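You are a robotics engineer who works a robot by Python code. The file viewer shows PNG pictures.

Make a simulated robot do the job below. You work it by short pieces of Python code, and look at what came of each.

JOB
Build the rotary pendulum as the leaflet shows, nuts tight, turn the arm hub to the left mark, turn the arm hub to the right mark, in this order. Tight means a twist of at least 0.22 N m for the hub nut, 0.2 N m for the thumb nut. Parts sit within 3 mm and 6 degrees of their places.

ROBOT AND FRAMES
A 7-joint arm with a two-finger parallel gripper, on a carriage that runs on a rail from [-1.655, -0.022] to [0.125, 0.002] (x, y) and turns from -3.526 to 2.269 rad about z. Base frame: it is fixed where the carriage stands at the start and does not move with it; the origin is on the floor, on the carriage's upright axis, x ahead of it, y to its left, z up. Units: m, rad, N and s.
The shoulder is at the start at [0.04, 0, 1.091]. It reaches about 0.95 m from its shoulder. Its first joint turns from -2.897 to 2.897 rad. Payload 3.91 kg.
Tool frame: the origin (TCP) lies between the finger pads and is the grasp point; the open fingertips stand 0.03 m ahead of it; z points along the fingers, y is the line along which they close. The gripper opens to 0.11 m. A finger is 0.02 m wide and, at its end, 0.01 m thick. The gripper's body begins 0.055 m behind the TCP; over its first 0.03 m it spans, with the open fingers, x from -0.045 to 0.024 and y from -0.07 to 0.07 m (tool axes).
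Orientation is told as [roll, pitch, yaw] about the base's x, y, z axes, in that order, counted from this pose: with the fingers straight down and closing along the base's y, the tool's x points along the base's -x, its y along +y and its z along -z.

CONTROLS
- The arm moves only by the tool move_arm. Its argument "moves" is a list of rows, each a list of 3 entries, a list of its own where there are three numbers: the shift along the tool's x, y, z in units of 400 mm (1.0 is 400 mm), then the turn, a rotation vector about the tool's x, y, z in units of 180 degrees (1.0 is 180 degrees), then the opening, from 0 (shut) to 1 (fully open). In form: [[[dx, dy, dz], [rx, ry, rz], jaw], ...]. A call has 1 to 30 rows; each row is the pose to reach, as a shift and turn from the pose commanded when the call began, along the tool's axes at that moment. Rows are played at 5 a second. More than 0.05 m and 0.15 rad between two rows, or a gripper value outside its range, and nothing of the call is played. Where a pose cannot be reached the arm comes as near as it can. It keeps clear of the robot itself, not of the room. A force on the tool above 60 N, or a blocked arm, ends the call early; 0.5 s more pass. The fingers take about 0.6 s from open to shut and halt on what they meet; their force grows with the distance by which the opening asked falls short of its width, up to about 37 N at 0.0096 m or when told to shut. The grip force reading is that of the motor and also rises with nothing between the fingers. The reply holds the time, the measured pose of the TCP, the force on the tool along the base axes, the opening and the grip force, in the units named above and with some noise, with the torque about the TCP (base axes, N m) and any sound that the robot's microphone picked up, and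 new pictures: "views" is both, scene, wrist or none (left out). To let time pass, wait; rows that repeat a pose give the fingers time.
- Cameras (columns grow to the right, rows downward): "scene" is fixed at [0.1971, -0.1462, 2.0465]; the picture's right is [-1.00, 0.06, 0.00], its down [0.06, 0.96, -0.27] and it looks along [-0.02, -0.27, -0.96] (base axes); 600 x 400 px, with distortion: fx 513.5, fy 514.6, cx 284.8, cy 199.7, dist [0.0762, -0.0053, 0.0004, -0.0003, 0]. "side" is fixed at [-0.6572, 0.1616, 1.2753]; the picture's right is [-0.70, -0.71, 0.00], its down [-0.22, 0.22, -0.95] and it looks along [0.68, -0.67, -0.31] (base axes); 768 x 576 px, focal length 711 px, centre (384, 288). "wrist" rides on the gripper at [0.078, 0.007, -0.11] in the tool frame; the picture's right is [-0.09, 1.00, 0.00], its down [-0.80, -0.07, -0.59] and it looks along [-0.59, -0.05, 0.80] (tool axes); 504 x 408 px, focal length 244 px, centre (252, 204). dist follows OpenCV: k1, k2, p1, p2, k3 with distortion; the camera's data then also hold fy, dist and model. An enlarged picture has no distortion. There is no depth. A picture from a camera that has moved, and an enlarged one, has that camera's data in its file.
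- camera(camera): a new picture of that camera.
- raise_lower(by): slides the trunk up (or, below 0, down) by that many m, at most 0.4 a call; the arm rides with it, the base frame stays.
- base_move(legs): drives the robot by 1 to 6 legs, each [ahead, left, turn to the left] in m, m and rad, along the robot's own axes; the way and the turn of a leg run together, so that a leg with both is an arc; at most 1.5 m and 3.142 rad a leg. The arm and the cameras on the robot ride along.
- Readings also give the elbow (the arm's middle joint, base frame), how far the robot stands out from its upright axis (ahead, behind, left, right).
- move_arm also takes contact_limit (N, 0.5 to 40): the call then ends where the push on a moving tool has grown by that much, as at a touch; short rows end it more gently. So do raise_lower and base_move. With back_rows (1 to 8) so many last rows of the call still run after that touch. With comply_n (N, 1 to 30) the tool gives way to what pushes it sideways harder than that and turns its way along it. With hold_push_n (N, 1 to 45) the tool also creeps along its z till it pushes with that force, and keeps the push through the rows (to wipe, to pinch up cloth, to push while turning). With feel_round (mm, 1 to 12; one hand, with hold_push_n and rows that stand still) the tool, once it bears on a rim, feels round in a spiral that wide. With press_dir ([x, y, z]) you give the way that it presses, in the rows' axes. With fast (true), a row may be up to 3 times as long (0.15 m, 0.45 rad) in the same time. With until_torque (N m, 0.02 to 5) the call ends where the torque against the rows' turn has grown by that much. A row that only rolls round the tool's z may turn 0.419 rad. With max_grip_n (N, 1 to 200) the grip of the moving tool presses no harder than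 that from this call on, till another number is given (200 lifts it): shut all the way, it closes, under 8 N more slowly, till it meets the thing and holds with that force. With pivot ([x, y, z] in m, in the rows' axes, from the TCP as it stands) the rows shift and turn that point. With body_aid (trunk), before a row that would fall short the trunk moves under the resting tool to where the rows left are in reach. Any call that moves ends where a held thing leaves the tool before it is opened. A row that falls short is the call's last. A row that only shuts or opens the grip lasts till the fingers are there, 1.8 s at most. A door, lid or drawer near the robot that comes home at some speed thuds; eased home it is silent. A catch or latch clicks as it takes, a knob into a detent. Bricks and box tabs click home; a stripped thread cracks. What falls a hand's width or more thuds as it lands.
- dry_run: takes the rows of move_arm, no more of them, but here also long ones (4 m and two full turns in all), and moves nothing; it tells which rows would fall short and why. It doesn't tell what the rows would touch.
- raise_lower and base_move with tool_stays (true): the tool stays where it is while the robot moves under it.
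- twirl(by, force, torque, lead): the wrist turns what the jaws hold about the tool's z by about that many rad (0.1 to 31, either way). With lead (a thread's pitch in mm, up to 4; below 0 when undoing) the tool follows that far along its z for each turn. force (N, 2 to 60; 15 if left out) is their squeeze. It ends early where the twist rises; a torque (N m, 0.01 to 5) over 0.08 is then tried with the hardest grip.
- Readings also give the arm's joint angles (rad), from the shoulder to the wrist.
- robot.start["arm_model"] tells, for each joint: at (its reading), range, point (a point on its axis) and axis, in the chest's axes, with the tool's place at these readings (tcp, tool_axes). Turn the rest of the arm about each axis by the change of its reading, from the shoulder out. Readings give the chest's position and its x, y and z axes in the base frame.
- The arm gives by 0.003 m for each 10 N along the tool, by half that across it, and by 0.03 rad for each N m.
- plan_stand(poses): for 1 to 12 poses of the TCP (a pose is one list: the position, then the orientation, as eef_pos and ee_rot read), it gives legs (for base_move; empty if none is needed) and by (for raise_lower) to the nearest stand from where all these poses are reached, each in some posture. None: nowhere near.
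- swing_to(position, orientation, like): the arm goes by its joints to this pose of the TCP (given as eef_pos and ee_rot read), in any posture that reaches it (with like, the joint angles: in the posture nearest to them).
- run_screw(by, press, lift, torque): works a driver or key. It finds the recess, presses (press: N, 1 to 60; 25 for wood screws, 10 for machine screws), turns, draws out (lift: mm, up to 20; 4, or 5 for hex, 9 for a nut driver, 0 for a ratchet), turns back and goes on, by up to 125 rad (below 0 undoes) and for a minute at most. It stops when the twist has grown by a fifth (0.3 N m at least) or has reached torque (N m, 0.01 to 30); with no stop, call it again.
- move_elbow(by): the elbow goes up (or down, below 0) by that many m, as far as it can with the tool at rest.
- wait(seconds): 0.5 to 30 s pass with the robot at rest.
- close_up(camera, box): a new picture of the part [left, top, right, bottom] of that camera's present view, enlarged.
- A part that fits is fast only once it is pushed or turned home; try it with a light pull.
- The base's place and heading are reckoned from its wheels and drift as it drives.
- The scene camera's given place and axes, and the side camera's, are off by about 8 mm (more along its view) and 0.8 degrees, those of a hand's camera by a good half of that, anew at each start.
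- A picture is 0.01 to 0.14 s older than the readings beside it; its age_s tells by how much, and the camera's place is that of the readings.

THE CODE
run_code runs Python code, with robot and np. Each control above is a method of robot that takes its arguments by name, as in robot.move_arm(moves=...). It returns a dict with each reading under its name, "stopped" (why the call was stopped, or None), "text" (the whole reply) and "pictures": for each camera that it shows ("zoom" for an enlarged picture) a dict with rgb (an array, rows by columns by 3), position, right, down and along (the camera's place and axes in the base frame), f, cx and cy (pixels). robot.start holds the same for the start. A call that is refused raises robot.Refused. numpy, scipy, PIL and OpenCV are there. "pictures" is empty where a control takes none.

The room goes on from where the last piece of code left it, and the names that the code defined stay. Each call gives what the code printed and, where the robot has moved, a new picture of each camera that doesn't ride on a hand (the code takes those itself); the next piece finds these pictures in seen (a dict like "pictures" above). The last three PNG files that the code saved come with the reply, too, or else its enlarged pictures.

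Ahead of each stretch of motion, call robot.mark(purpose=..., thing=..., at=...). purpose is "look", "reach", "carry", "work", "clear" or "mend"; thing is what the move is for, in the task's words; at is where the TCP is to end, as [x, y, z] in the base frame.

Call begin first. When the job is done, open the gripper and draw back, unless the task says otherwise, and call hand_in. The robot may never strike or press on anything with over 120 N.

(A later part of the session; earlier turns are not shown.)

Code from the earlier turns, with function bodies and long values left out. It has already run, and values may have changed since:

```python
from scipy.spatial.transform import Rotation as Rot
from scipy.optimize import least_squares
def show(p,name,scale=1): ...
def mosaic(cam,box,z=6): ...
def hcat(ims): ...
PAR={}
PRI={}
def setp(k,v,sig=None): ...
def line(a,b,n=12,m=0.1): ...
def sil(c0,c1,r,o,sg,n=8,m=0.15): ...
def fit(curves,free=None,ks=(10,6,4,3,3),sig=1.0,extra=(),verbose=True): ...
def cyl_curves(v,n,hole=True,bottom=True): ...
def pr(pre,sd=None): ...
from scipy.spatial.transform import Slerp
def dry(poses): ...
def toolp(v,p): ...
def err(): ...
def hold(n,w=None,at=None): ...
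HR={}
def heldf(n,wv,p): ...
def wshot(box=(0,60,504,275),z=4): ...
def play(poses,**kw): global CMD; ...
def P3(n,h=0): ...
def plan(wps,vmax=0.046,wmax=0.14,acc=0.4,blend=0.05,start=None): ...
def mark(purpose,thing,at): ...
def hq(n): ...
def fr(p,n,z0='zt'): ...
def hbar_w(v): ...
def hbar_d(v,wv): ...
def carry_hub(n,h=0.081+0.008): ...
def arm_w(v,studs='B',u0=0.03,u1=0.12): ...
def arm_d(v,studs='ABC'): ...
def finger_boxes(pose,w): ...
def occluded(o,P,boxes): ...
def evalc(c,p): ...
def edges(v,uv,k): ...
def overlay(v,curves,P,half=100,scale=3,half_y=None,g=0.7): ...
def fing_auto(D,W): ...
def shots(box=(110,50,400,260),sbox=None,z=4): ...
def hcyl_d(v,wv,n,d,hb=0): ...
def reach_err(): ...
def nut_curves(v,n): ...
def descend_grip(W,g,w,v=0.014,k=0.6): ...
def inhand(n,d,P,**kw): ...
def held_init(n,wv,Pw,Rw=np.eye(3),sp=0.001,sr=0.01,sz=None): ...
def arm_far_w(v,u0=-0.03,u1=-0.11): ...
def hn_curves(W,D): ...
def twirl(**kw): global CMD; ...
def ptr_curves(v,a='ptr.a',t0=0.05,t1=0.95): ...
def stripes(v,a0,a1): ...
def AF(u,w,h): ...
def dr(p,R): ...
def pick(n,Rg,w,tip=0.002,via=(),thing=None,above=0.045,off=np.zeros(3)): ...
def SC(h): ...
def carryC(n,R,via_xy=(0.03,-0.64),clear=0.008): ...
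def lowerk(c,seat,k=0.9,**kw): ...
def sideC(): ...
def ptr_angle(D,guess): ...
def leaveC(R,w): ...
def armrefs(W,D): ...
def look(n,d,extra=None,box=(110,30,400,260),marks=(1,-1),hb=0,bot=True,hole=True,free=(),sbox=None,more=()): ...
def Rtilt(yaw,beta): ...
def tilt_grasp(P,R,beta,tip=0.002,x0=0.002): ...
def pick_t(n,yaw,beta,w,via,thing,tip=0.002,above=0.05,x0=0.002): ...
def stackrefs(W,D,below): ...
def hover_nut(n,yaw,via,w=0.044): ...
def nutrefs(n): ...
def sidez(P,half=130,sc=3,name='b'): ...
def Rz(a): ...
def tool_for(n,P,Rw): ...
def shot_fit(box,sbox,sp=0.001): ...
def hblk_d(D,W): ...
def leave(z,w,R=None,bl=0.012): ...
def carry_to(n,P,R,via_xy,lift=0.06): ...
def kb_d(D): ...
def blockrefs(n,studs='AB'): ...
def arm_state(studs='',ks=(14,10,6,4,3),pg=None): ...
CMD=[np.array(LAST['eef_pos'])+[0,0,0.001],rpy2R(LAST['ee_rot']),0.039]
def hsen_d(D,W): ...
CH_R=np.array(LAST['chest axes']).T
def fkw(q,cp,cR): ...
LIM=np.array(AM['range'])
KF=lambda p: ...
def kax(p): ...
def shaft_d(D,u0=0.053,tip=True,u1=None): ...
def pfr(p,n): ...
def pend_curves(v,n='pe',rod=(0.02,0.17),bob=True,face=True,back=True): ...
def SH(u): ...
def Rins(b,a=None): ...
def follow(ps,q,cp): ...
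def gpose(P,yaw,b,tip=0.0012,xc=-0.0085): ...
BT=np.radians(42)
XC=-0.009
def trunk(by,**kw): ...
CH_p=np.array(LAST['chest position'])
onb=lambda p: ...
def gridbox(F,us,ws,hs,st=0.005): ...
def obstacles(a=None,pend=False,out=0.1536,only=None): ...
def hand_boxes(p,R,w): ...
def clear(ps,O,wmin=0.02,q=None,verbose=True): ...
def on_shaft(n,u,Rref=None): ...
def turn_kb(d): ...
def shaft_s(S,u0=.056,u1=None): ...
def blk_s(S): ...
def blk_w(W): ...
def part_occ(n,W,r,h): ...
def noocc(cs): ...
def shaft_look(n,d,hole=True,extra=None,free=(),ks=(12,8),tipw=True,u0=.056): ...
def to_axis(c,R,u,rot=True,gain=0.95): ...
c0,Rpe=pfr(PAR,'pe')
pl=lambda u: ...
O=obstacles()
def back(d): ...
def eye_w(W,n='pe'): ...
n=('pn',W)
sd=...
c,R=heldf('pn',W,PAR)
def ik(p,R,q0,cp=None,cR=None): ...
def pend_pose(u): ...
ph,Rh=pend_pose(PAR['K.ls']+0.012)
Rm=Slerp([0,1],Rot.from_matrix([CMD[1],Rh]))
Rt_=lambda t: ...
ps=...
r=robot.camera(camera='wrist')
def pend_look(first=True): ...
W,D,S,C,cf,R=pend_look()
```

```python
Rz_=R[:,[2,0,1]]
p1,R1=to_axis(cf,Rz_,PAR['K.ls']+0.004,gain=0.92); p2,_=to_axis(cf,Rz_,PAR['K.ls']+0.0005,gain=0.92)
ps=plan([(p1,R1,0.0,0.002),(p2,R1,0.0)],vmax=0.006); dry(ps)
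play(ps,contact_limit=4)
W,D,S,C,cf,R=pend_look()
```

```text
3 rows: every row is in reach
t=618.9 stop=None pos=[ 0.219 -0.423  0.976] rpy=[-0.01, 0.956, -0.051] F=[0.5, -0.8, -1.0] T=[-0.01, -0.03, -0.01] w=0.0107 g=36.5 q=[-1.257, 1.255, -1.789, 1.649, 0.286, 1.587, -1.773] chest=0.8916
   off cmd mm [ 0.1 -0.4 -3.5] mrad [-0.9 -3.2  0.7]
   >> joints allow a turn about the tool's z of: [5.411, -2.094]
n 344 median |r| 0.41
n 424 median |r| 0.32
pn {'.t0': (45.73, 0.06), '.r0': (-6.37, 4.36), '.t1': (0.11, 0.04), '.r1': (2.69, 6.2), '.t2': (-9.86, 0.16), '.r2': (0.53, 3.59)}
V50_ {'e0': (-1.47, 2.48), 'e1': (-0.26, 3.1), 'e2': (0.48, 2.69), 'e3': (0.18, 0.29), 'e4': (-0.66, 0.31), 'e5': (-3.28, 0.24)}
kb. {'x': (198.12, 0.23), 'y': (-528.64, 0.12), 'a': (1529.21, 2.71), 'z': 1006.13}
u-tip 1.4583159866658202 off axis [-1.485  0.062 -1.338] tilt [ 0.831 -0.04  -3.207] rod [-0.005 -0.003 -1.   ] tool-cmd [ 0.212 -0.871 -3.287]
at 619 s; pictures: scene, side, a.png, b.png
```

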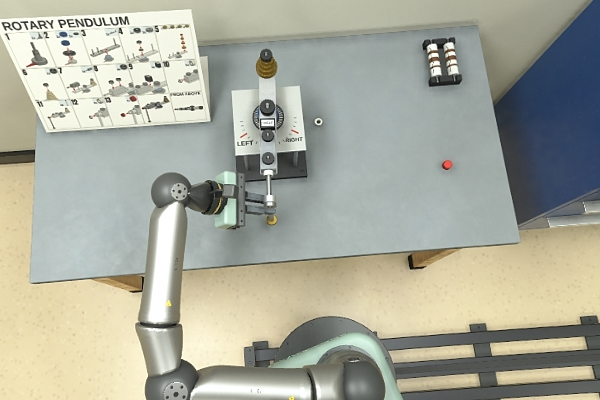

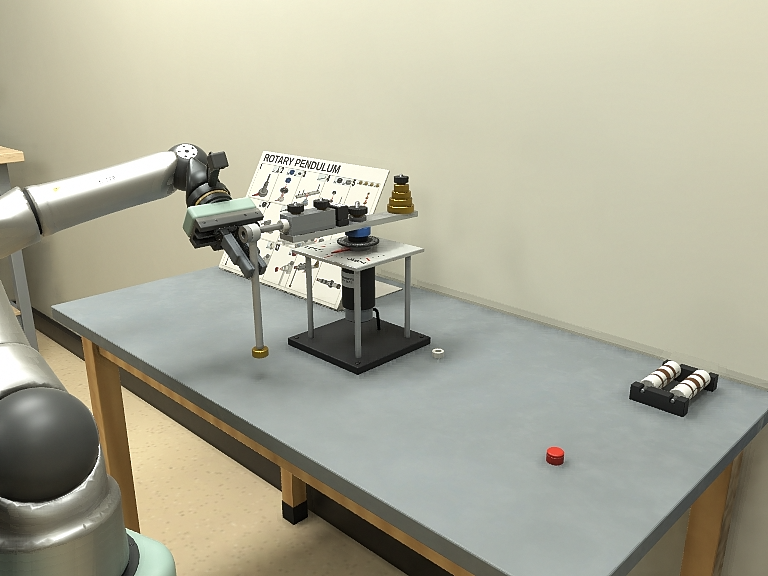

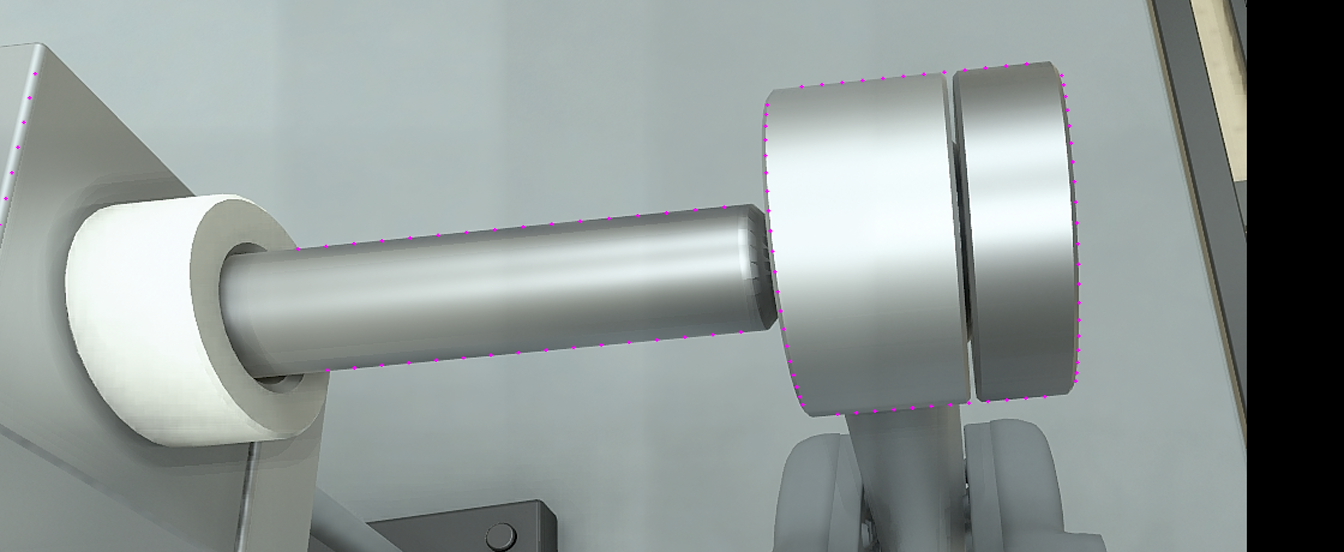

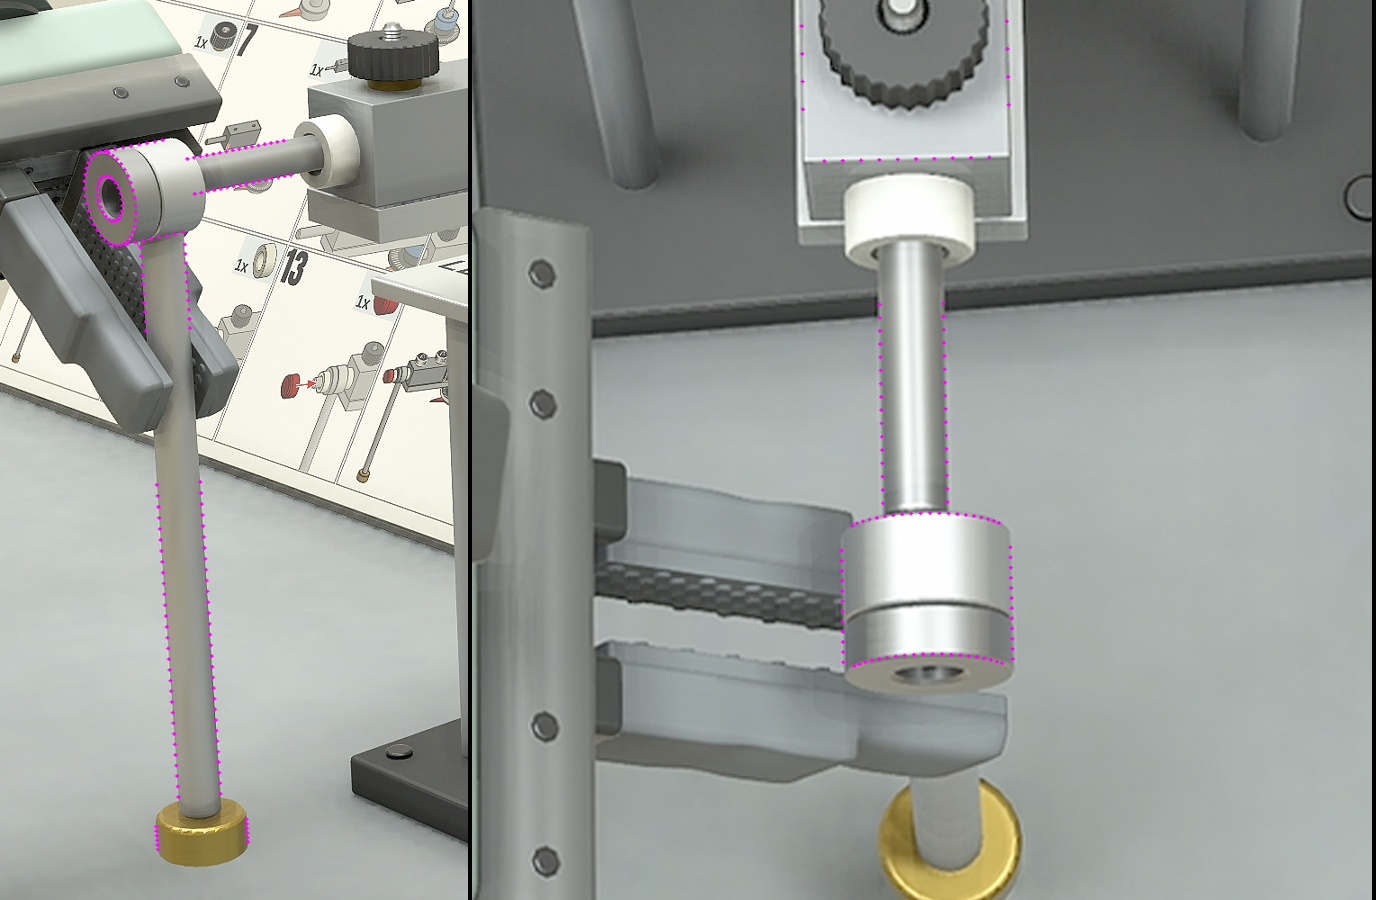

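```python
Rz_=R[:,[2,0,1]]; US=PAR['K.l1']+0.0098
p1,R1=to_axis(cf,Rz_,PAR['K.ls']+0.0003,rot=False,gain=0.7); p2,_=to_axis(cf,Rz_,US-0.003,rot=False,gain=0.7); pS,_=to_axis(cf,Rz_,US,rot=False,gain=0.7)
ps=[(p1,R1,0.0)]+plan([(p2,R1,0.0)],vmax=0.006,start=(p1,R1,0.0)); dry(ps)
play(ps,contact_limit=6); print('short of seat mm',(CMD[0]-pS)@kax(PAR)*1e3)
D=sidez(SH(0.06)-[0,0,.02],170,2.2,'a'); W=wshot((100,60,320,200),4); show(W,'b')
```

```text
10 rows: every row is in reach
t=621.8 stop=stopped in row 10: the force on the tool changed by as much as was asked; the commanded pose now lies on the row's line, as far along as the tool got pos=[ 0.219 -0.465  0.978] rpy=[-0.005, 0.956, -0.047] F=[-0.7, -0.2, 1.0] T=[0.11, 0.0, -0.06] w=0.0107 g=36.6 q=[-1.131, 1.253, -1.745, 1.515, 0.304, 1.606, -1.768] chest=0.8939
   off cmd mm [ 0.4 -0.4 -3.1] mrad [ 2.  -3.4  0.6]
   >> joints allow a turn about the tool's z of: [5.236, -1.92]
   >> heard: snap
   >> stopped in row 10: the force on the tool changed by as much as was asked; the commanded pose now lies on the row's line, as far along as the tool got
short of seat mm 2.9109825757965764
at 622 s; pictures: scene, side, a.png, b.png
```

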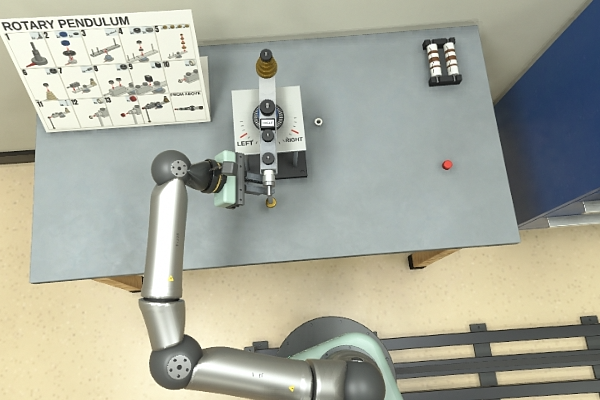

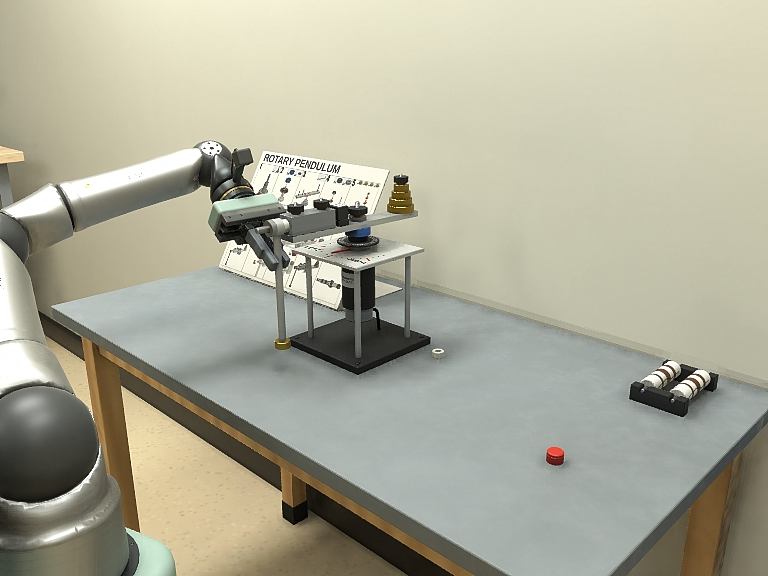

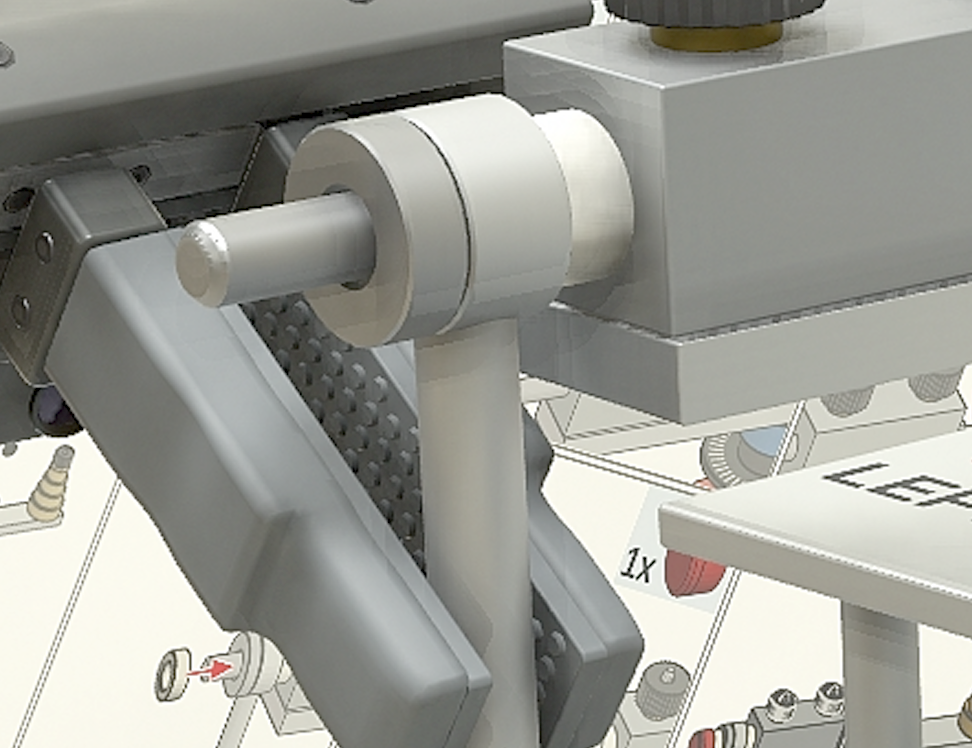

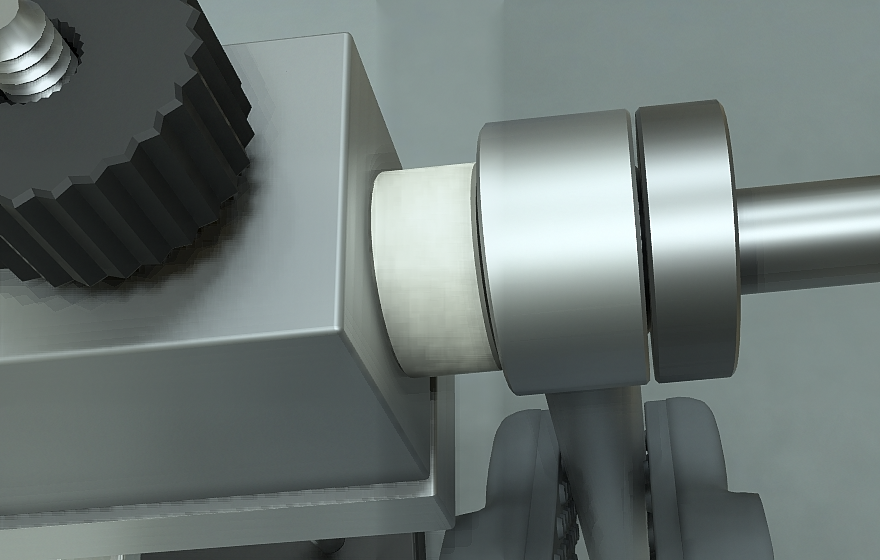

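```python
W,D=shot_fit((140,60,380,200),[225,190,353,370]); S=mosaic('scene',[220,145,320,212]); S['occ']=D['occ']; n=('pn',W)
G=lambda p,u,w:pfr(p,n)[0]+pfr(p,n)[1]@[u,w,0]
Cw=[(W,lambda p,o,s=s:sil(G(p,0,p['P.w0']),G(p,0,p['P.w1']),p['P.re'],o,s,12,0.1)) for s in (1,-1)]+eye_w(W,n)
Cs=[(S,lambda p,o,s=s:sil(G(p,0,p['P.w0']),G(p,0,p['P.w1']),p['P.re'],o,s,12,0.1)) for s in (1,-1)]+eye_w(S,n)
Cd=noocc(pend_curves(D,n,rod=(0.085,0.18),back=True))
Ck=noocc(shaft_s(W,.082)+shaft_d(D,.086))+shaft_s(S,.086)+blk_s(S)+noocc([(W,lambda p,o:line(KF(p)(p['K.l1'],-p['K.hw'],p['K.h']),KF(p)(p['K.l1'],p['K.hw'],p['K.h']),12))])
C=Cw+Cs+Cd+Ck
fit(C,free=lambda k:k.startswith(W['id']),ks=(20,14,9))
sd=fit(C,free=lambda k:k.startswith(('pn',W['id'],'kb.x','kb.y','kb.a')),ks=(9,6,4,3,3)); pr('pn',sd); pr(W['id'],sd); pr('kb.',sd)
c,R=heldf('pn',W,PAR); k=kax(PAR); cf=c+R[:,1]*PAR['P.w0']; u=(cf-SH(0))@k
print('from block face',(u-PAR['K.l1'])*1e3,'free shaft',(PAR['K.ls']-u-PAR['P.w1']+PAR['P.w0'])*1e3,'off axis',(cf-SH(u))*1e3,'tilt',(R[:,1]-k)*1e3,'rod',R[:,0])
show(overlay(W,C,SH(.065),480,1.4,230),'a'); show(hcat([overlay(D,C,c,200,2,200),overlay(S,C,c,160,2.5,160)]),'b')
```

```text
n 336 median |r| 0.38
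n 431 median |r| 0.41
pn {'.t0': (45.75, 0.07), '.r0': (-8.55, 4.59), '.t1': (0.12, 0.04), '.r1': (1.98, 6.38), '.t2': (-10.07, 0.19), '.r2': (-0.12, 3.65)}
V52_ {'e0': (-1.2, 3.08), 'e1': (-0.08, 3.43), 'e2': (2.6, 3.06), 'e3': (0.02, 0.31), 'e4': (-1.88, 0.33), 'e5': (-3.22, 0.28)}
kb. {'x': (198.04, 0.23), 'y': (-528.54, 0.09), 'a': (1531.27, 2.68), 'z': 1006.13}
from block face 11.279962085556393 free shaft 20.47067175449845 off axis [-0.185  0.007 -0.202] tilt [ 2.182 -0.089 -1.151] rod [-0.004 -0.001 -1.   ]
at 622 s; pictures: a.png, b.png
```

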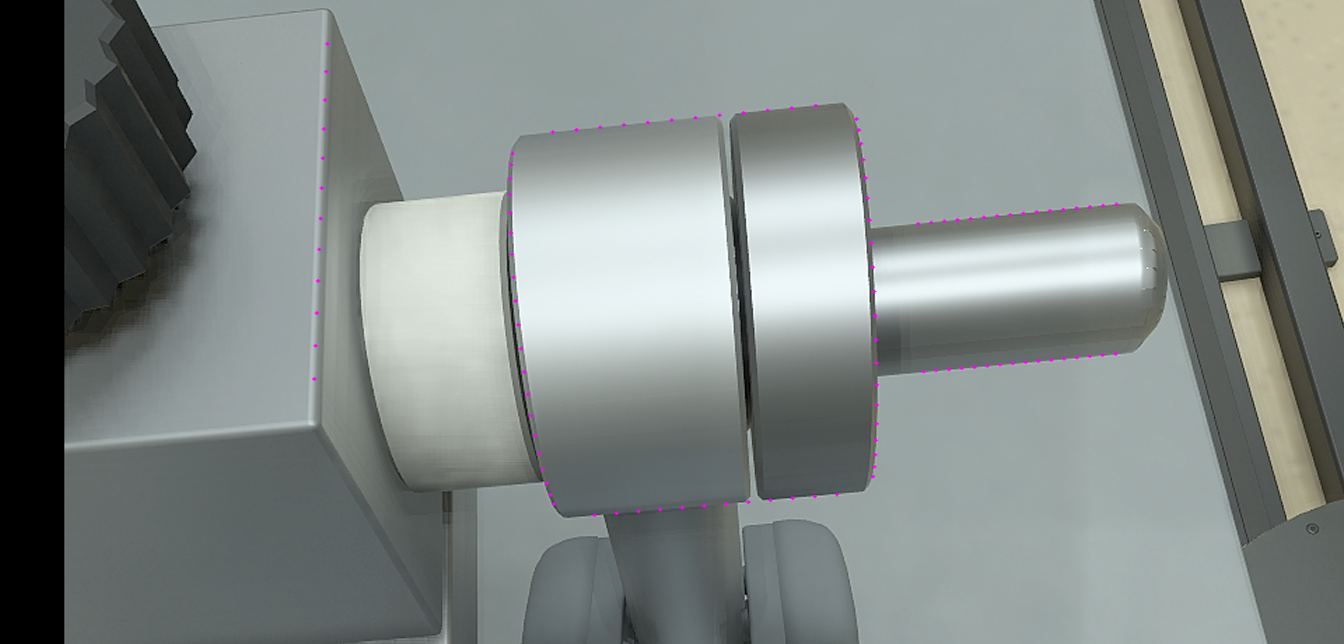

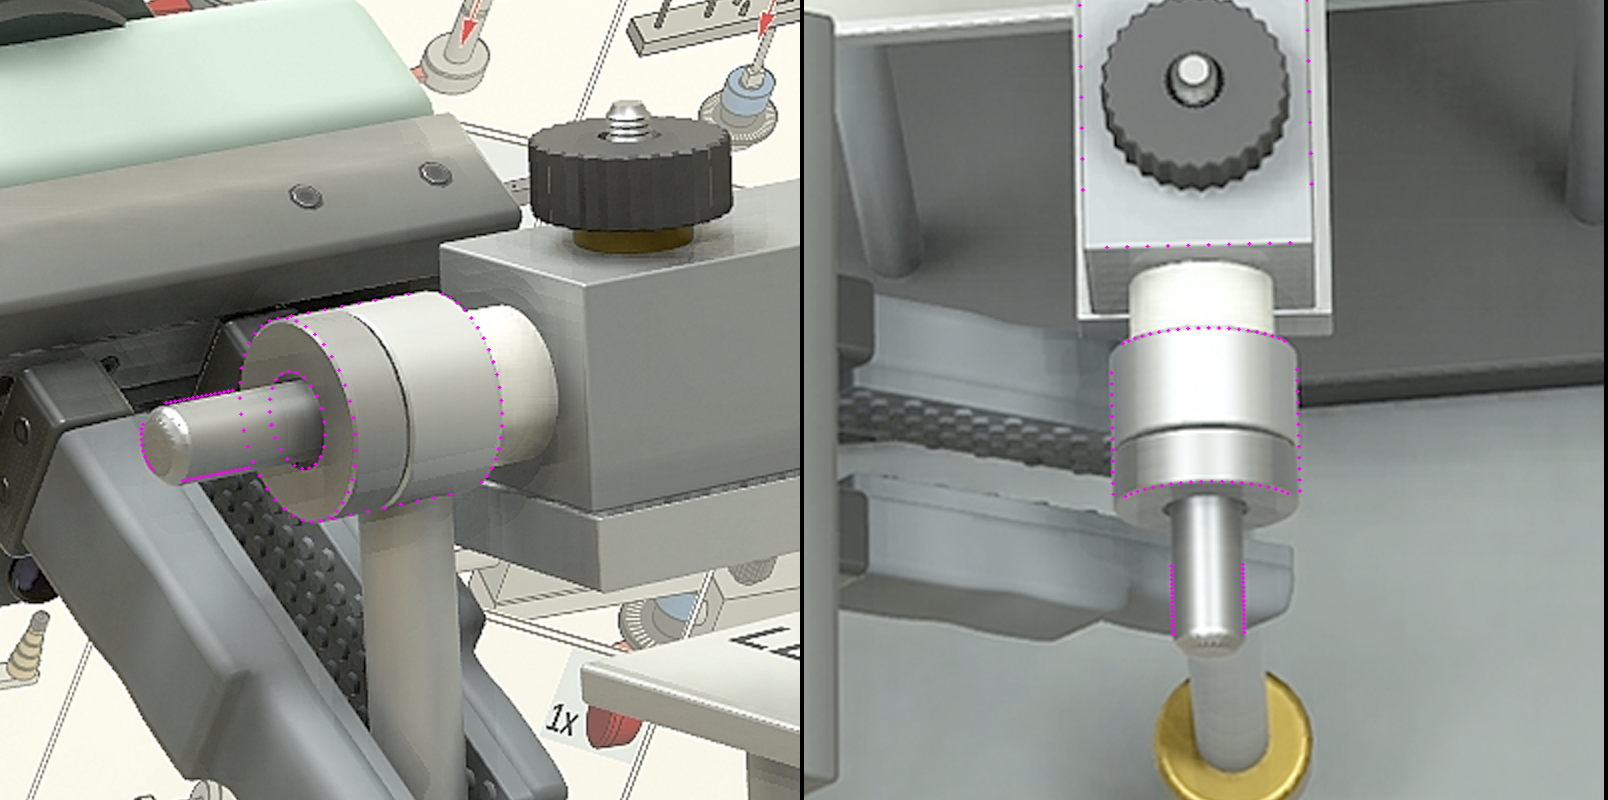

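```python
UE=u+PAR['P.w1']-PAR['P.w0']; print('eye outer face u',UE)
PAR['arm.a']=PAR['kb.a']-0.003; O=obstacles(pend=True)
g,Rg=gpose(P3('wh1'),-np.pi,BT,0.0018,XC); hov=g+[0,0,0.045]
st=[CMD[0],CMD[1],0.026]
Ra=Rtilt(-0.6,0.75); Rb=Rtilt(-1.5,0.45); Rc=Rtilt(-2.4,0.5)
ps=plan([(back(0.035),CMD[1],0.026,0.012,0.025),(np.array([0.25,-0.335,1.01]),CMD[1],0.03,0.05),(np.array([0.05,-0.33,1.02]),Ra,0.04,0.08),(np.array([-0.10,-0.42,1.0]),Rb,0.04,0.08),(np.array([-0.06,-0.62,0.92]),Rc,0.04,0.08),(hov,Rg,0.04)],start=st)
clear(ps,O); print(len(ps))
```

```text
eye outer face u 0.0781577304913147
0 [ 0.225 -0.465  0.986] hand 2 ('bar', 3) arm 127 [-1.132  1.247 -1.753  1.491  0.298  1.628 -1.766] 0.0
1 [ 0.244 -0.464  0.999] hand 2 ('bar', 2) arm 149 [-1.128  1.237 -1.759  1.425  0.291  1.689 -1.757] 0.0
2 [ 0.248 -0.434  1.003] hand 7 ('pend', 2) arm 158 [-1.209  1.235 -1.789  1.5    0.273  1.689 -1.762] 0.0
3 [ 0.249 -0.39   1.006] hand 19 ('pend', 2) arm 168 [-1.329  1.238 -1.836  1.616  0.248  1.686 -1.771] 0.0
4 [ 0.238 -0.348  1.01 ] hand 39 ('shaft', 2) arm 175 [-1.444  1.242 -1.89   1.743  0.217  1.669 -1.789] 0.0
5 [ 0.208 -0.334  1.012] hand 43 ('shaft', 4) arm 149 [-1.43   1.226 -1.929  1.809  0.214  1.688 -1.77 ] 0.0
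6 [ 0.164 -0.333  1.014] hand 10 ('shaft', 4) arm 110 [-1.364  1.192 -1.959  1.87   0.209  1.673 -1.761] 0.0
7 [ 0.119 -0.332  1.016] hand 4 ('shaft', 4) arm 84 [-1.28   1.152 -1.983  1.914  0.204  1.657 -1.755] 0.0
8 [ 0.076 -0.336  1.017] hand 36 ('pend', 4) arm 76 [-1.166  1.105 -1.987  1.928  0.208  1.647 -1.744] 0.0
9 [ 0.043 -0.344  1.016] hand 62 ('pend', 6) arm 75 [-1.046  1.074 -1.974  1.912  0.229  1.657 -1.711] 0.0
10 [ 0.019 -0.352  1.015] hand 78 ('shaft', 6) arm 81 [-0.935  1.058 -1.96   1.883  0.264  1.681 -1.659] 0.0
11 [-0.004 -0.363  1.013] hand 88 ('pend', 6) arm 81 [-0.822  1.042 -1.935  1.843  0.305  1.712 -1.599] 0.0
12 [-0.026 -0.375  1.01 ] hand 100 ('pend', 4) arm 84 [-0.713  1.009 -1.89   1.793  0.341  1.742 -1.511] 0.0
13 [-0.046 -0.389  1.007] hand 121 ('nuts', 5) arm 90 [-0.61   0.961 -1.826  1.738  0.37   1.769 -1.398] 0.0
14 [-0.064 -0.405  1.002] hand 144 ('nuts', 4) arm 99 [-0.512  0.904 -1.74   1.677  0.397  1.792 -1.258] 0.0
15 [-0.077 -0.423  0.997] hand 146 ('plate', 4) arm 112 [-0.416  0.845 -1.634  1.613  0.427  1.81  -1.097] 0.0
16 [-0.085 -0.444  0.989] hand 145 ('plate', 4) arm 122 [-0.308  0.801 -1.501  1.535  0.446  1.835 -0.914] 0.0
17 [-0.088 -0.469  0.98 ] hand 146 ('plate', 4) arm 128 [-0.19   0.775 -1.342  1.441  0.46   1.867 -0.708] 0.0
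18 [-0.084 -0.498  0.969] hand 149 ('plate', 4) arm 134 [-0.069  0.762 -1.166  1.34   0.483  1.893 -0.484] 0.0
19 [-0.078 -0.528  0.957] hand 141 ('plate', 4) arm 139 [ 0.054  0.767 -0.984  1.233  0.51   1.911 -0.255] 0.0
20 [-0.072 -0.558  0.945] hand 135 ('plate', 4) arm 146 [ 0.173  0.788 -0.805  1.123  0.534  1.918 -0.028] 0.0
21 [-0.064 -0.583  0.933] hand 130 ('plate', 4) arm 152 [ 0.268  0.812 -0.646  1.035  0.55   1.907  0.189] 0.0
22 [-0.053 -0.605  0.922] hand 124 ('plate', 4) arm 158 [ 0.334  0.835 -0.517  0.977  0.565  1.877  0.388] 0.0
23 [-0.038 -0.625  0.91 ] hand 118 ('plate', 4) arm 162 [ 0.394  0.868 -0.395  0.926  0.597  1.849  0.567] 0.0
24 [-0.022 -0.641  0.898] hand 111 ('legs', 0) arm 159 [ 0.426  0.889 -0.311  0.913  0.639  1.799  0.72 ] 0.0
25 [-0.004 -0.655  0.887] hand 90 ('legs', 0) arm 151 [ 0.428  0.898 -0.28   0.936  0.704  1.733  0.842] 0.0
26 [ 0.015 -0.667  0.876] hand 72 ('legs', 0) arm 142 [ 0.415  0.897 -0.272  0.983  0.78   1.654  0.943] 0.0
27 [ 0.033 -0.678  0.865] hand 58 ('legs', 0) arm 132 [ 0.399  0.893 -0.265  1.033  0.849  1.571  1.028] 0.0
28 [ 0.044 -0.685  0.859] hand 49 ('legs', 0) arm 125 [ 0.388  0.891 -0.261  1.065  0.892  1.516  1.077] 0.0
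29 [ 0.048 -0.687  0.857] hand 45 ('legs', 0) arm 123 [ 0.384  0.89  -0.259  1.077  0.906  1.497  1.093] 0.0
30
at 622 s; pictures: none, as the robot has not moved
```

```python
st=[CMD[0],CMD[1],0.023]
Ra=Rtilt(-0.3,0.65); Rb=Rtilt(-1.3,0.25); Rc=Rtilt(-2.4,0.4)
ps=plan([(back(0.06),CMD[1],0.023,0.015,0.025),(np.array([0.235,-0.47,1.135]),Ra,0.03,0.06),(np.array([0.02,-0.50,1.125]),Rb,0.04,0.08),(np.array([-0.03,-0.64,0.97]),Rc,0.04,0.08),(hov,Rg,0.04)],start=st)
clear(ps,O); dry(ps)
```

```text
0 [ 0.226 -0.465  0.986] hand 2 ('bar', 3) arm 128 [-1.132  1.247 -1.753  1.49   0.298  1.629 -1.766] 0.0
1 [ 0.245 -0.466  0.999] hand 2 ('bar', 2) arm 150 [-1.121  1.237 -1.757  1.413  0.292  1.694 -1.755] 0.0
2 [ 0.263 -0.467  1.016] hand 5 ('bar', 2) arm 168 [-1.106  1.205 -1.741  1.326  0.265  1.757 -1.731] 0.0
3 [ 0.26  -0.468  1.042] hand 13 ('blk', 2) arm 169 [-1.066  1.115 -1.705  1.254  0.243  1.83  -1.677] 0.0
4 [ 0.249 -0.469  1.083] hand 9 ('nuts', 2) arm 173 [-0.991  0.98  -1.639  1.142  0.216  1.939 -1.597] 0.0
5 [ 0.227 -0.471  1.117] hand 18 ('nuts', 2) arm 178 [-0.881  0.744 -1.336  1.052  0.057  2.007 -1.383] 0.3
6 [ 0.207 -0.474  1.129] hand 38 ('nuts', 2) arm 177 [-0.809  0.633 -1.185  1.066  0.002  2.007 -1.218] 5.2
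7 [ 0.186 -0.477  1.132] hand 46 ('nuts', 2) arm 175 [-0.743  0.576 -1.113  1.081  0.001  2.007 -1.086] 7.0
8 [ 0.158 -0.481  1.131] hand 53 ('nuts', 0) arm 174 [-0.646  0.525 -1.023  1.092  0.001  2.007 -0.962] 5.3
9 [ 0.13  -0.485  1.13 ] hand 58 ('nuts', 0) arm 177 [-0.527  0.478 -0.915  1.095  0.003  2.007 -0.842] 2.8
10 [ 0.102 -0.489  1.129] hand 69 ('nuts', 0) arm 181 [-0.426  0.457 -0.868  1.09   0.037  2.007 -0.754] 0.1
11 [ 0.076 -0.493  1.126] hand 84 ('nuts', 0) arm 188 [-0.353  0.445 -0.863  1.101  0.087  1.986 -0.68 ] 0.0
12 [ 0.053 -0.501  1.12 ] hand 100 ('nuts', 0) arm 194 [-0.272  0.439 -0.841  1.109  0.141  1.958 -0.597] 0.0
13 [ 0.034 -0.511  1.111] hand 113 ('nuts', 4) arm 198 [-0.189  0.442 -0.807  1.115  0.195  1.925 -0.506] 0.0
14 [ 0.02  -0.523  1.099] hand 118 ('nuts', 4) arm 192 [-0.092  0.483 -0.754  1.078  0.23   1.944 -0.401] 0.0
15 [ 0.009 -0.537  1.084] hand 119 ('plate', 0) arm 184 [ 0.003  0.527 -0.684  1.038  0.263  1.955 -0.277] 0.0
16 [ 0.001 -0.554  1.066] hand 111 ('plate', 0) arm 176 [ 0.094  0.575 -0.602  0.994  0.293  1.959 -0.137] 0.0
17 [-0.005 -0.571  1.046] hand 104 ('plate', 0) arm 170 [ 0.179  0.626 -0.513  0.945  0.317  1.957  0.012] 0.0
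18 [-0.012 -0.589  1.027] hand 98 ('plate', 0) arm 166 [ 0.26   0.679 -0.422  0.892  0.336  1.952  0.166] 0.0
19 [-0.016 -0.605  1.008] hand 95 ('plate', 0) arm 166 [ 0.328  0.729 -0.334  0.844  0.348  1.939  0.323] 0.0
20 [-0.017 -0.619  0.99 ] hand 93 ('plate', 0) arm 166 [ 0.38   0.769 -0.256  0.814  0.358  1.916  0.479] 0.0
21 [-0.015 -0.631  0.973] hand 92 ('plate', 0) arm 167 [ 0.418  0.801 -0.189  0.801  0.371  1.88   0.63 ] 0.0
22 [-0.01  -0.645  0.951] hand 89 ('plate', 0) arm 170 [ 0.462  0.841 -0.118  0.795  0.414  1.837  0.76 ] 0.0
23 [-0.001 -0.656  0.93 ] hand 87 ('legs', 0) arm 167 [ 0.487  0.864 -0.074  0.823  0.469  1.773  0.874] 0.0
24 [ 0.011 -0.665  0.91 ] hand 75 ('legs', 0) arm 159 [ 0.492  0.873 -0.066  0.879  0.544  1.694  0.965] 0.0
25 [ 0.025 -0.673  0.89 ] hand 64 ('legs', 0) arm 150 [ 0.494  0.874 -0.058  0.95   0.62   1.603  1.044] 0.0
26 [ 0.037 -0.681  0.872] hand 54 ('legs', 0) arm 142 [ 0.494  0.875 -0.05   1.019  0.692  1.511  1.107] 0.0
27 [ 0.045 -0.686  0.86 ] hand 48 ('legs', 0) arm 136 [ 0.494  0.876 -0.044  1.062  0.739  1.451  1.143] 0.0
28 [ 0.048 -0.687  0.857] hand 45 ('legs', 0) arm 134 [ 0.494  0.877 -0.042  1.077  0.754  1.43   1.153] 0.0
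29 rows: would fall short: row 7, 8, 9, 10, 11 (row 7: joint 6 at its end (1 is at the shoulder); short by 0.021 m and 0.122 rad; another posture of the arm reaches the last pose; with body_aid the robot looks for a place from which the rows are in reach)
at 622 s; pictures: scene, side
```

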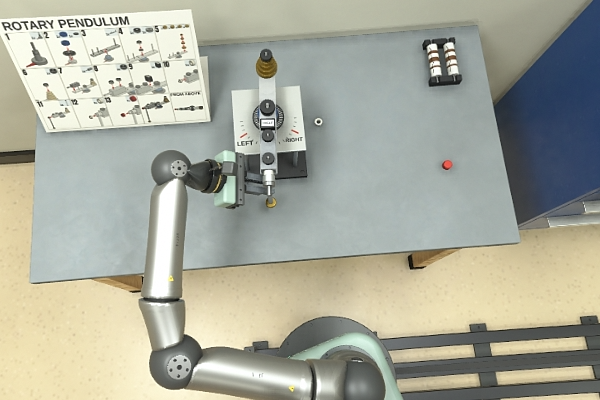

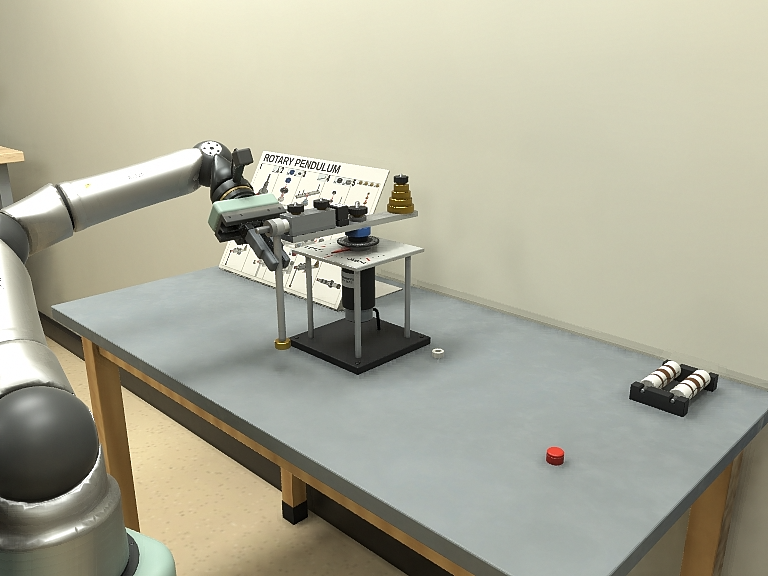

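```python
Ra=Rtilt(-0.2,0.40); Rb=Rtilt(-1.2,0.0); Rc=Rtilt(-2.35,0.25)
ps=plan([(back(0.062),CMD[1],0.023,0.012,0.025),(np.array([0.255,-0.43,1.115]),Ra,0.03,0.05),(np.array([0.03,-0.46,1.11]),Rb,0.04,0.08),(np.array([-0.03,-0.62,0.97]),Rc,0.04,0.08),(hov,Rg,0.04)],start=st,wmax=0.146)
clear(ps,O); dry(ps[:30])
```

```text
0 [ 0.225 -0.465  0.986] hand 2 ('bar', 3) arm 127 [-1.132  1.247 -1.753  1.491  0.298  1.628 -1.766] 0.0
1 [ 0.244 -0.466  0.999] hand 2 ('bar', 2) arm 149 [-1.121  1.237 -1.757  1.415  0.292  1.692 -1.756] 0.0
2 [ 0.264 -0.466  1.014] hand 5 ('bar', 2) arm 168 [-1.109  1.209 -1.739  1.33   0.268  1.756 -1.729] 0.0
3 [ 0.267 -0.462  1.029] hand 17 ('bar', 2) arm 174 [-1.106  1.134 -1.712  1.299  0.264  1.793 -1.687] 0.0
4 [ 0.264 -0.453  1.053] hand 19 ('blk', 2) arm 178 [-1.11   1.011 -1.676  1.284  0.271  1.832 -1.623] 0.0
5 [ 0.26  -0.444  1.077] hand 23 ('pend', 2) arm 189 [-1.115  0.877 -1.625  1.268  0.274  1.864 -1.539] 0.0
6 [ 0.25  -0.437  1.098] hand 32 ('nuts', 2) arm 199 [-1.119  0.741 -1.571  1.27   0.276  1.873 -1.454] 0.0
7 [ 0.232 -0.435  1.11 ] hand 37 ('nuts', 2) arm 202 [-1.114  0.636 -1.533  1.29   0.272  1.863 -1.351] 0.0
8 [ 0.211 -0.436  1.114] hand 38 ('nuts', 2) arm 200 [-1.099  0.575 -1.515  1.317  0.262  1.846 -1.224] 0.0
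9 [ 0.182 -0.44   1.113] hand 37 ('nuts', 2) arm 197 [-1.077  0.52  -1.517  1.361  0.258  1.81  -1.124] 0.0
10 [ 0.152 -0.444  1.113] hand 48 ('nuts', 2) arm 198 [-1.049  0.476 -1.531  1.398  0.266  1.776 -1.039] 0.0
11 [ 0.122 -0.448  1.112] hand 58 ('pend', 0) arm 201 [-1.015  0.444 -1.554  1.429  0.285  1.745 -0.966] 0.0
12 [ 0.092 -0.452  1.111] hand 72 ('pend', 0) arm 208 [-0.969  0.426 -1.581  1.452  0.32   1.717 -0.906] 0.0
13 [ 0.067 -0.46   1.106] hand 89 ('pend', 0) arm 213 [-0.902  0.425 -1.592  1.469  0.371  1.689 -0.85 ] 0.0
14 [ 0.046 -0.471  1.098] hand 102 ('nuts', 0) arm 215 [-0.822  0.436 -1.584  1.482  0.435  1.658 -0.791] 0.0
15 [ 0.03  -0.484  1.088] hand 114 ('nuts', 4) arm 205 [-0.689  0.495 -1.537  1.45   0.49   1.69  -0.724] 0.0
16 [ 0.018 -0.499  1.075] hand 116 ('plate', 0) arm 189 [-0.568  0.552 -1.482  1.411  0.54   1.722 -0.635] 0.0
17 [ 0.009 -0.517  1.06 ] hand 104 ('plate', 0) arm 172 [-0.456  0.602 -1.411  1.365  0.582  1.745 -0.519] 0.0
18 [ 0.001 -0.537  1.043] hand 97 ('plate', 0) arm 156 [-0.35   0.646 -1.329  1.311  0.615  1.761 -0.385] 0.0
19 [-0.006 -0.556  1.026] hand 92 ('plate', 0) arm 143 [-0.248  0.684 -1.24   1.251  0.64   1.775 -0.239] 0.0
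20 [-0.012 -0.575  1.009] hand 92 ('plate', 0) arm 133 [-0.152  0.72  -1.146  1.186  0.659  1.786 -0.083] 0.0
21 [-0.015 -0.592  0.993] hand 92 ('plate', 0) arm 126 [-0.071  0.751 -1.054  1.127  0.671  1.792  0.082] 0.0
22 [-0.016 -0.606  0.977] hand 93 ('plate', 0) arm 122 [-0.003  0.778 -0.968  1.075  0.681  1.793  0.251] 0.0
23 [-0.012 -0.622  0.959] hand 92 ('plate', 0) arm 120 [ 0.08   0.808 -0.858  1.023  0.715  1.798  0.405] 0.0
24 [-0.006 -0.636  0.94 ] hand 91 ('plate', 0) arm 122 [ 0.154  0.835 -0.749  0.988  0.758  1.791  0.548] 0.0
25 [ 0.003 -0.648  0.922] hand 86 ('legs', 0) arm 124 [ 0.204  0.859 -0.663  0.977  0.809  1.767  0.679] 0.0
26 [ 0.015 -0.659  0.904] hand 73 ('legs', 0) arm 123 [ 0.23   0.881 -0.612  0.99   0.878  1.733  0.791] 0.0
27 [ 0.027 -0.669  0.887] hand 62 ('legs', 0) arm 119 [ 0.24   0.903 -0.589  1.015  0.963  1.693  0.887] 0.0
28 [ 0.039 -0.679  0.87 ] hand 53 ('legs', 0) arm 113 [ 0.245  0.922 -0.566  1.046  1.042  1.646  0.967] 0.0
29 [ 0.046 -0.685  0.86 ] hand 47 ('legs', 0) arm 107 [ 0.248  0.932 -0.552  1.069  1.091  1.613  1.012] 0.0
30 [ 0.048 -0.687  0.857] hand 45 ('legs', 0) arm 105 [ 0.248  0.936 -0.547  1.077  1.108  1.601  1.027] 0.0
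30 rows: every row is in reach
at 622 s; pictures: scene, side
```

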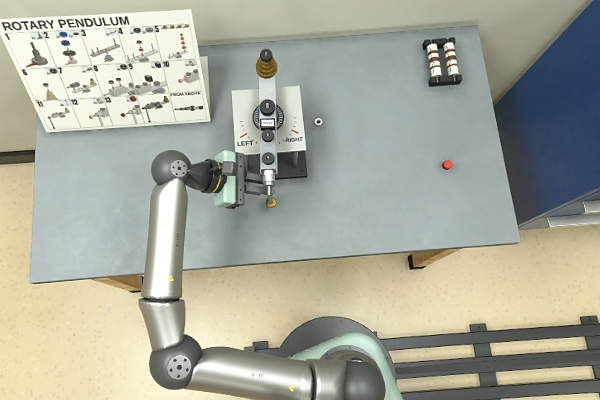

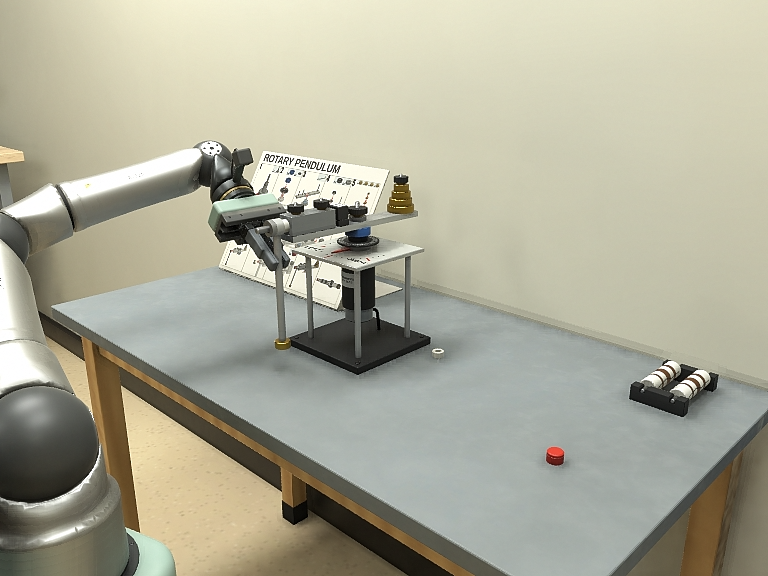

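```python
robot.mark(purpose='clear',thing='pendulum',at=[float(x) for x in back(0.06)])
play(hold(1,0.023))
mark('reach','white spacer',g)
play(ps[:29]+ps[30:])
r=robot.camera(camera='wrist'); show(r['pictures']['wrist'],'c',1.6)
```

```text
t=622.4 stop=None pos=[ 0.219 -0.466  0.977] rpy=[-0.003, 0.956, -0.047] F=[0.5, -0.5, 0.0] T=[0.01, -0.02, 0.01] w=0.0228 g=0.0 q=[-1.133, 1.253, -1.744, 1.515, 0.305, 1.606, -1.766] chest=0.8939
   off cmd mm [ 1.  -0.8 -4.2] mrad [ 3.1 -3.4 -1. ]
   >> mean force: [-0.59, 0.06, 0.0]
   >> joints allow a turn about the tool's z of: [5.236, -1.92]
t=628.8 stop=None pos=[ 0.048 -0.69   0.852] rpy=[-0.006, 0.737, 3.139] F=[0.1, 0.5, -0.5] T=[0.02, 0.0, -0.03] w=0.04 g=0.1 q=[0.15, 1.012, -0.787, 1.068, 1.29, 1.707, 0.988] chest=0.895
   off cmd mm [-0.3 -2.4 -4.1] mrad [ 4.4 -4.   1.4]
   >> joints allow a turn about the tool's z of: [1.92, -4.014]
at 629 s; pictures: scene, side, c.png
```

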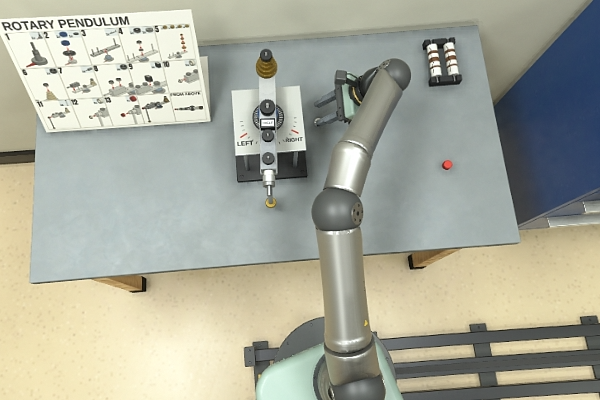

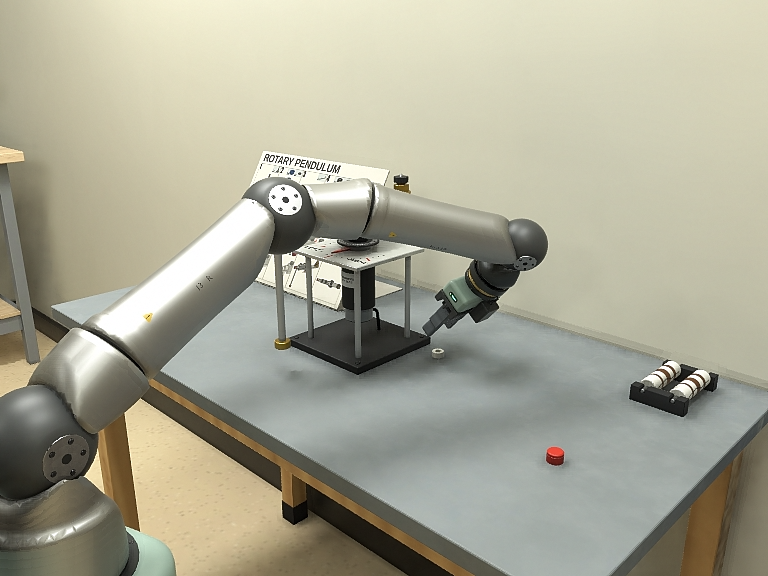

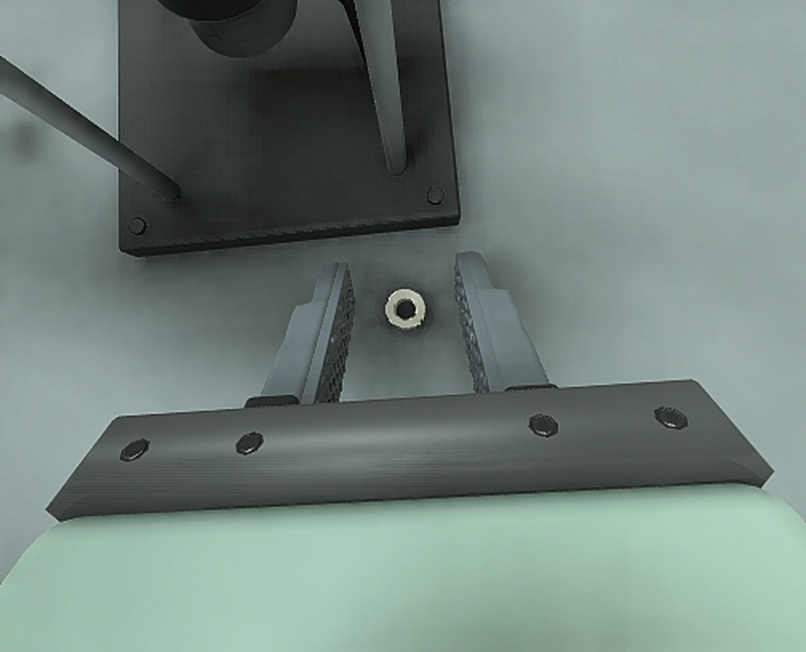

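```python
W,D=shot_fit((200,140,310,240),[380,285,508,381])
C=cyl_curves(W,'wh1',bottom=False)+cyl_curves(D,'wh1')+fing_auto(D,W)
sd=fit(C,free=lambda k:k.startswith(W['id']),ks=(10,7,5,3,3)); pr(W['id'],sd)
print('tool-cmd',(toolp(W,PAR)[0]-CMD[0])*1e3)
show(hcat([overlay(W,C,P3('wh1',.01),200,2,190),overlay(D,C,P3('wh1',.03),250,1.52,250)]),'a')
```

```text
n 99 median |r| 0.16
V53_ {'e0': (1.85, 3.12), 'e1': (1.43, 2.94), 'e2': (0.36, 3.87), 'e3': (-0.45, 0.62), 'e4': (-1.85, 0.62), 'e5': (-3.69, 0.47)}
tool-cmd [-0.645 -1.595 -3.701]
at 629 s; pictures: a.png
```

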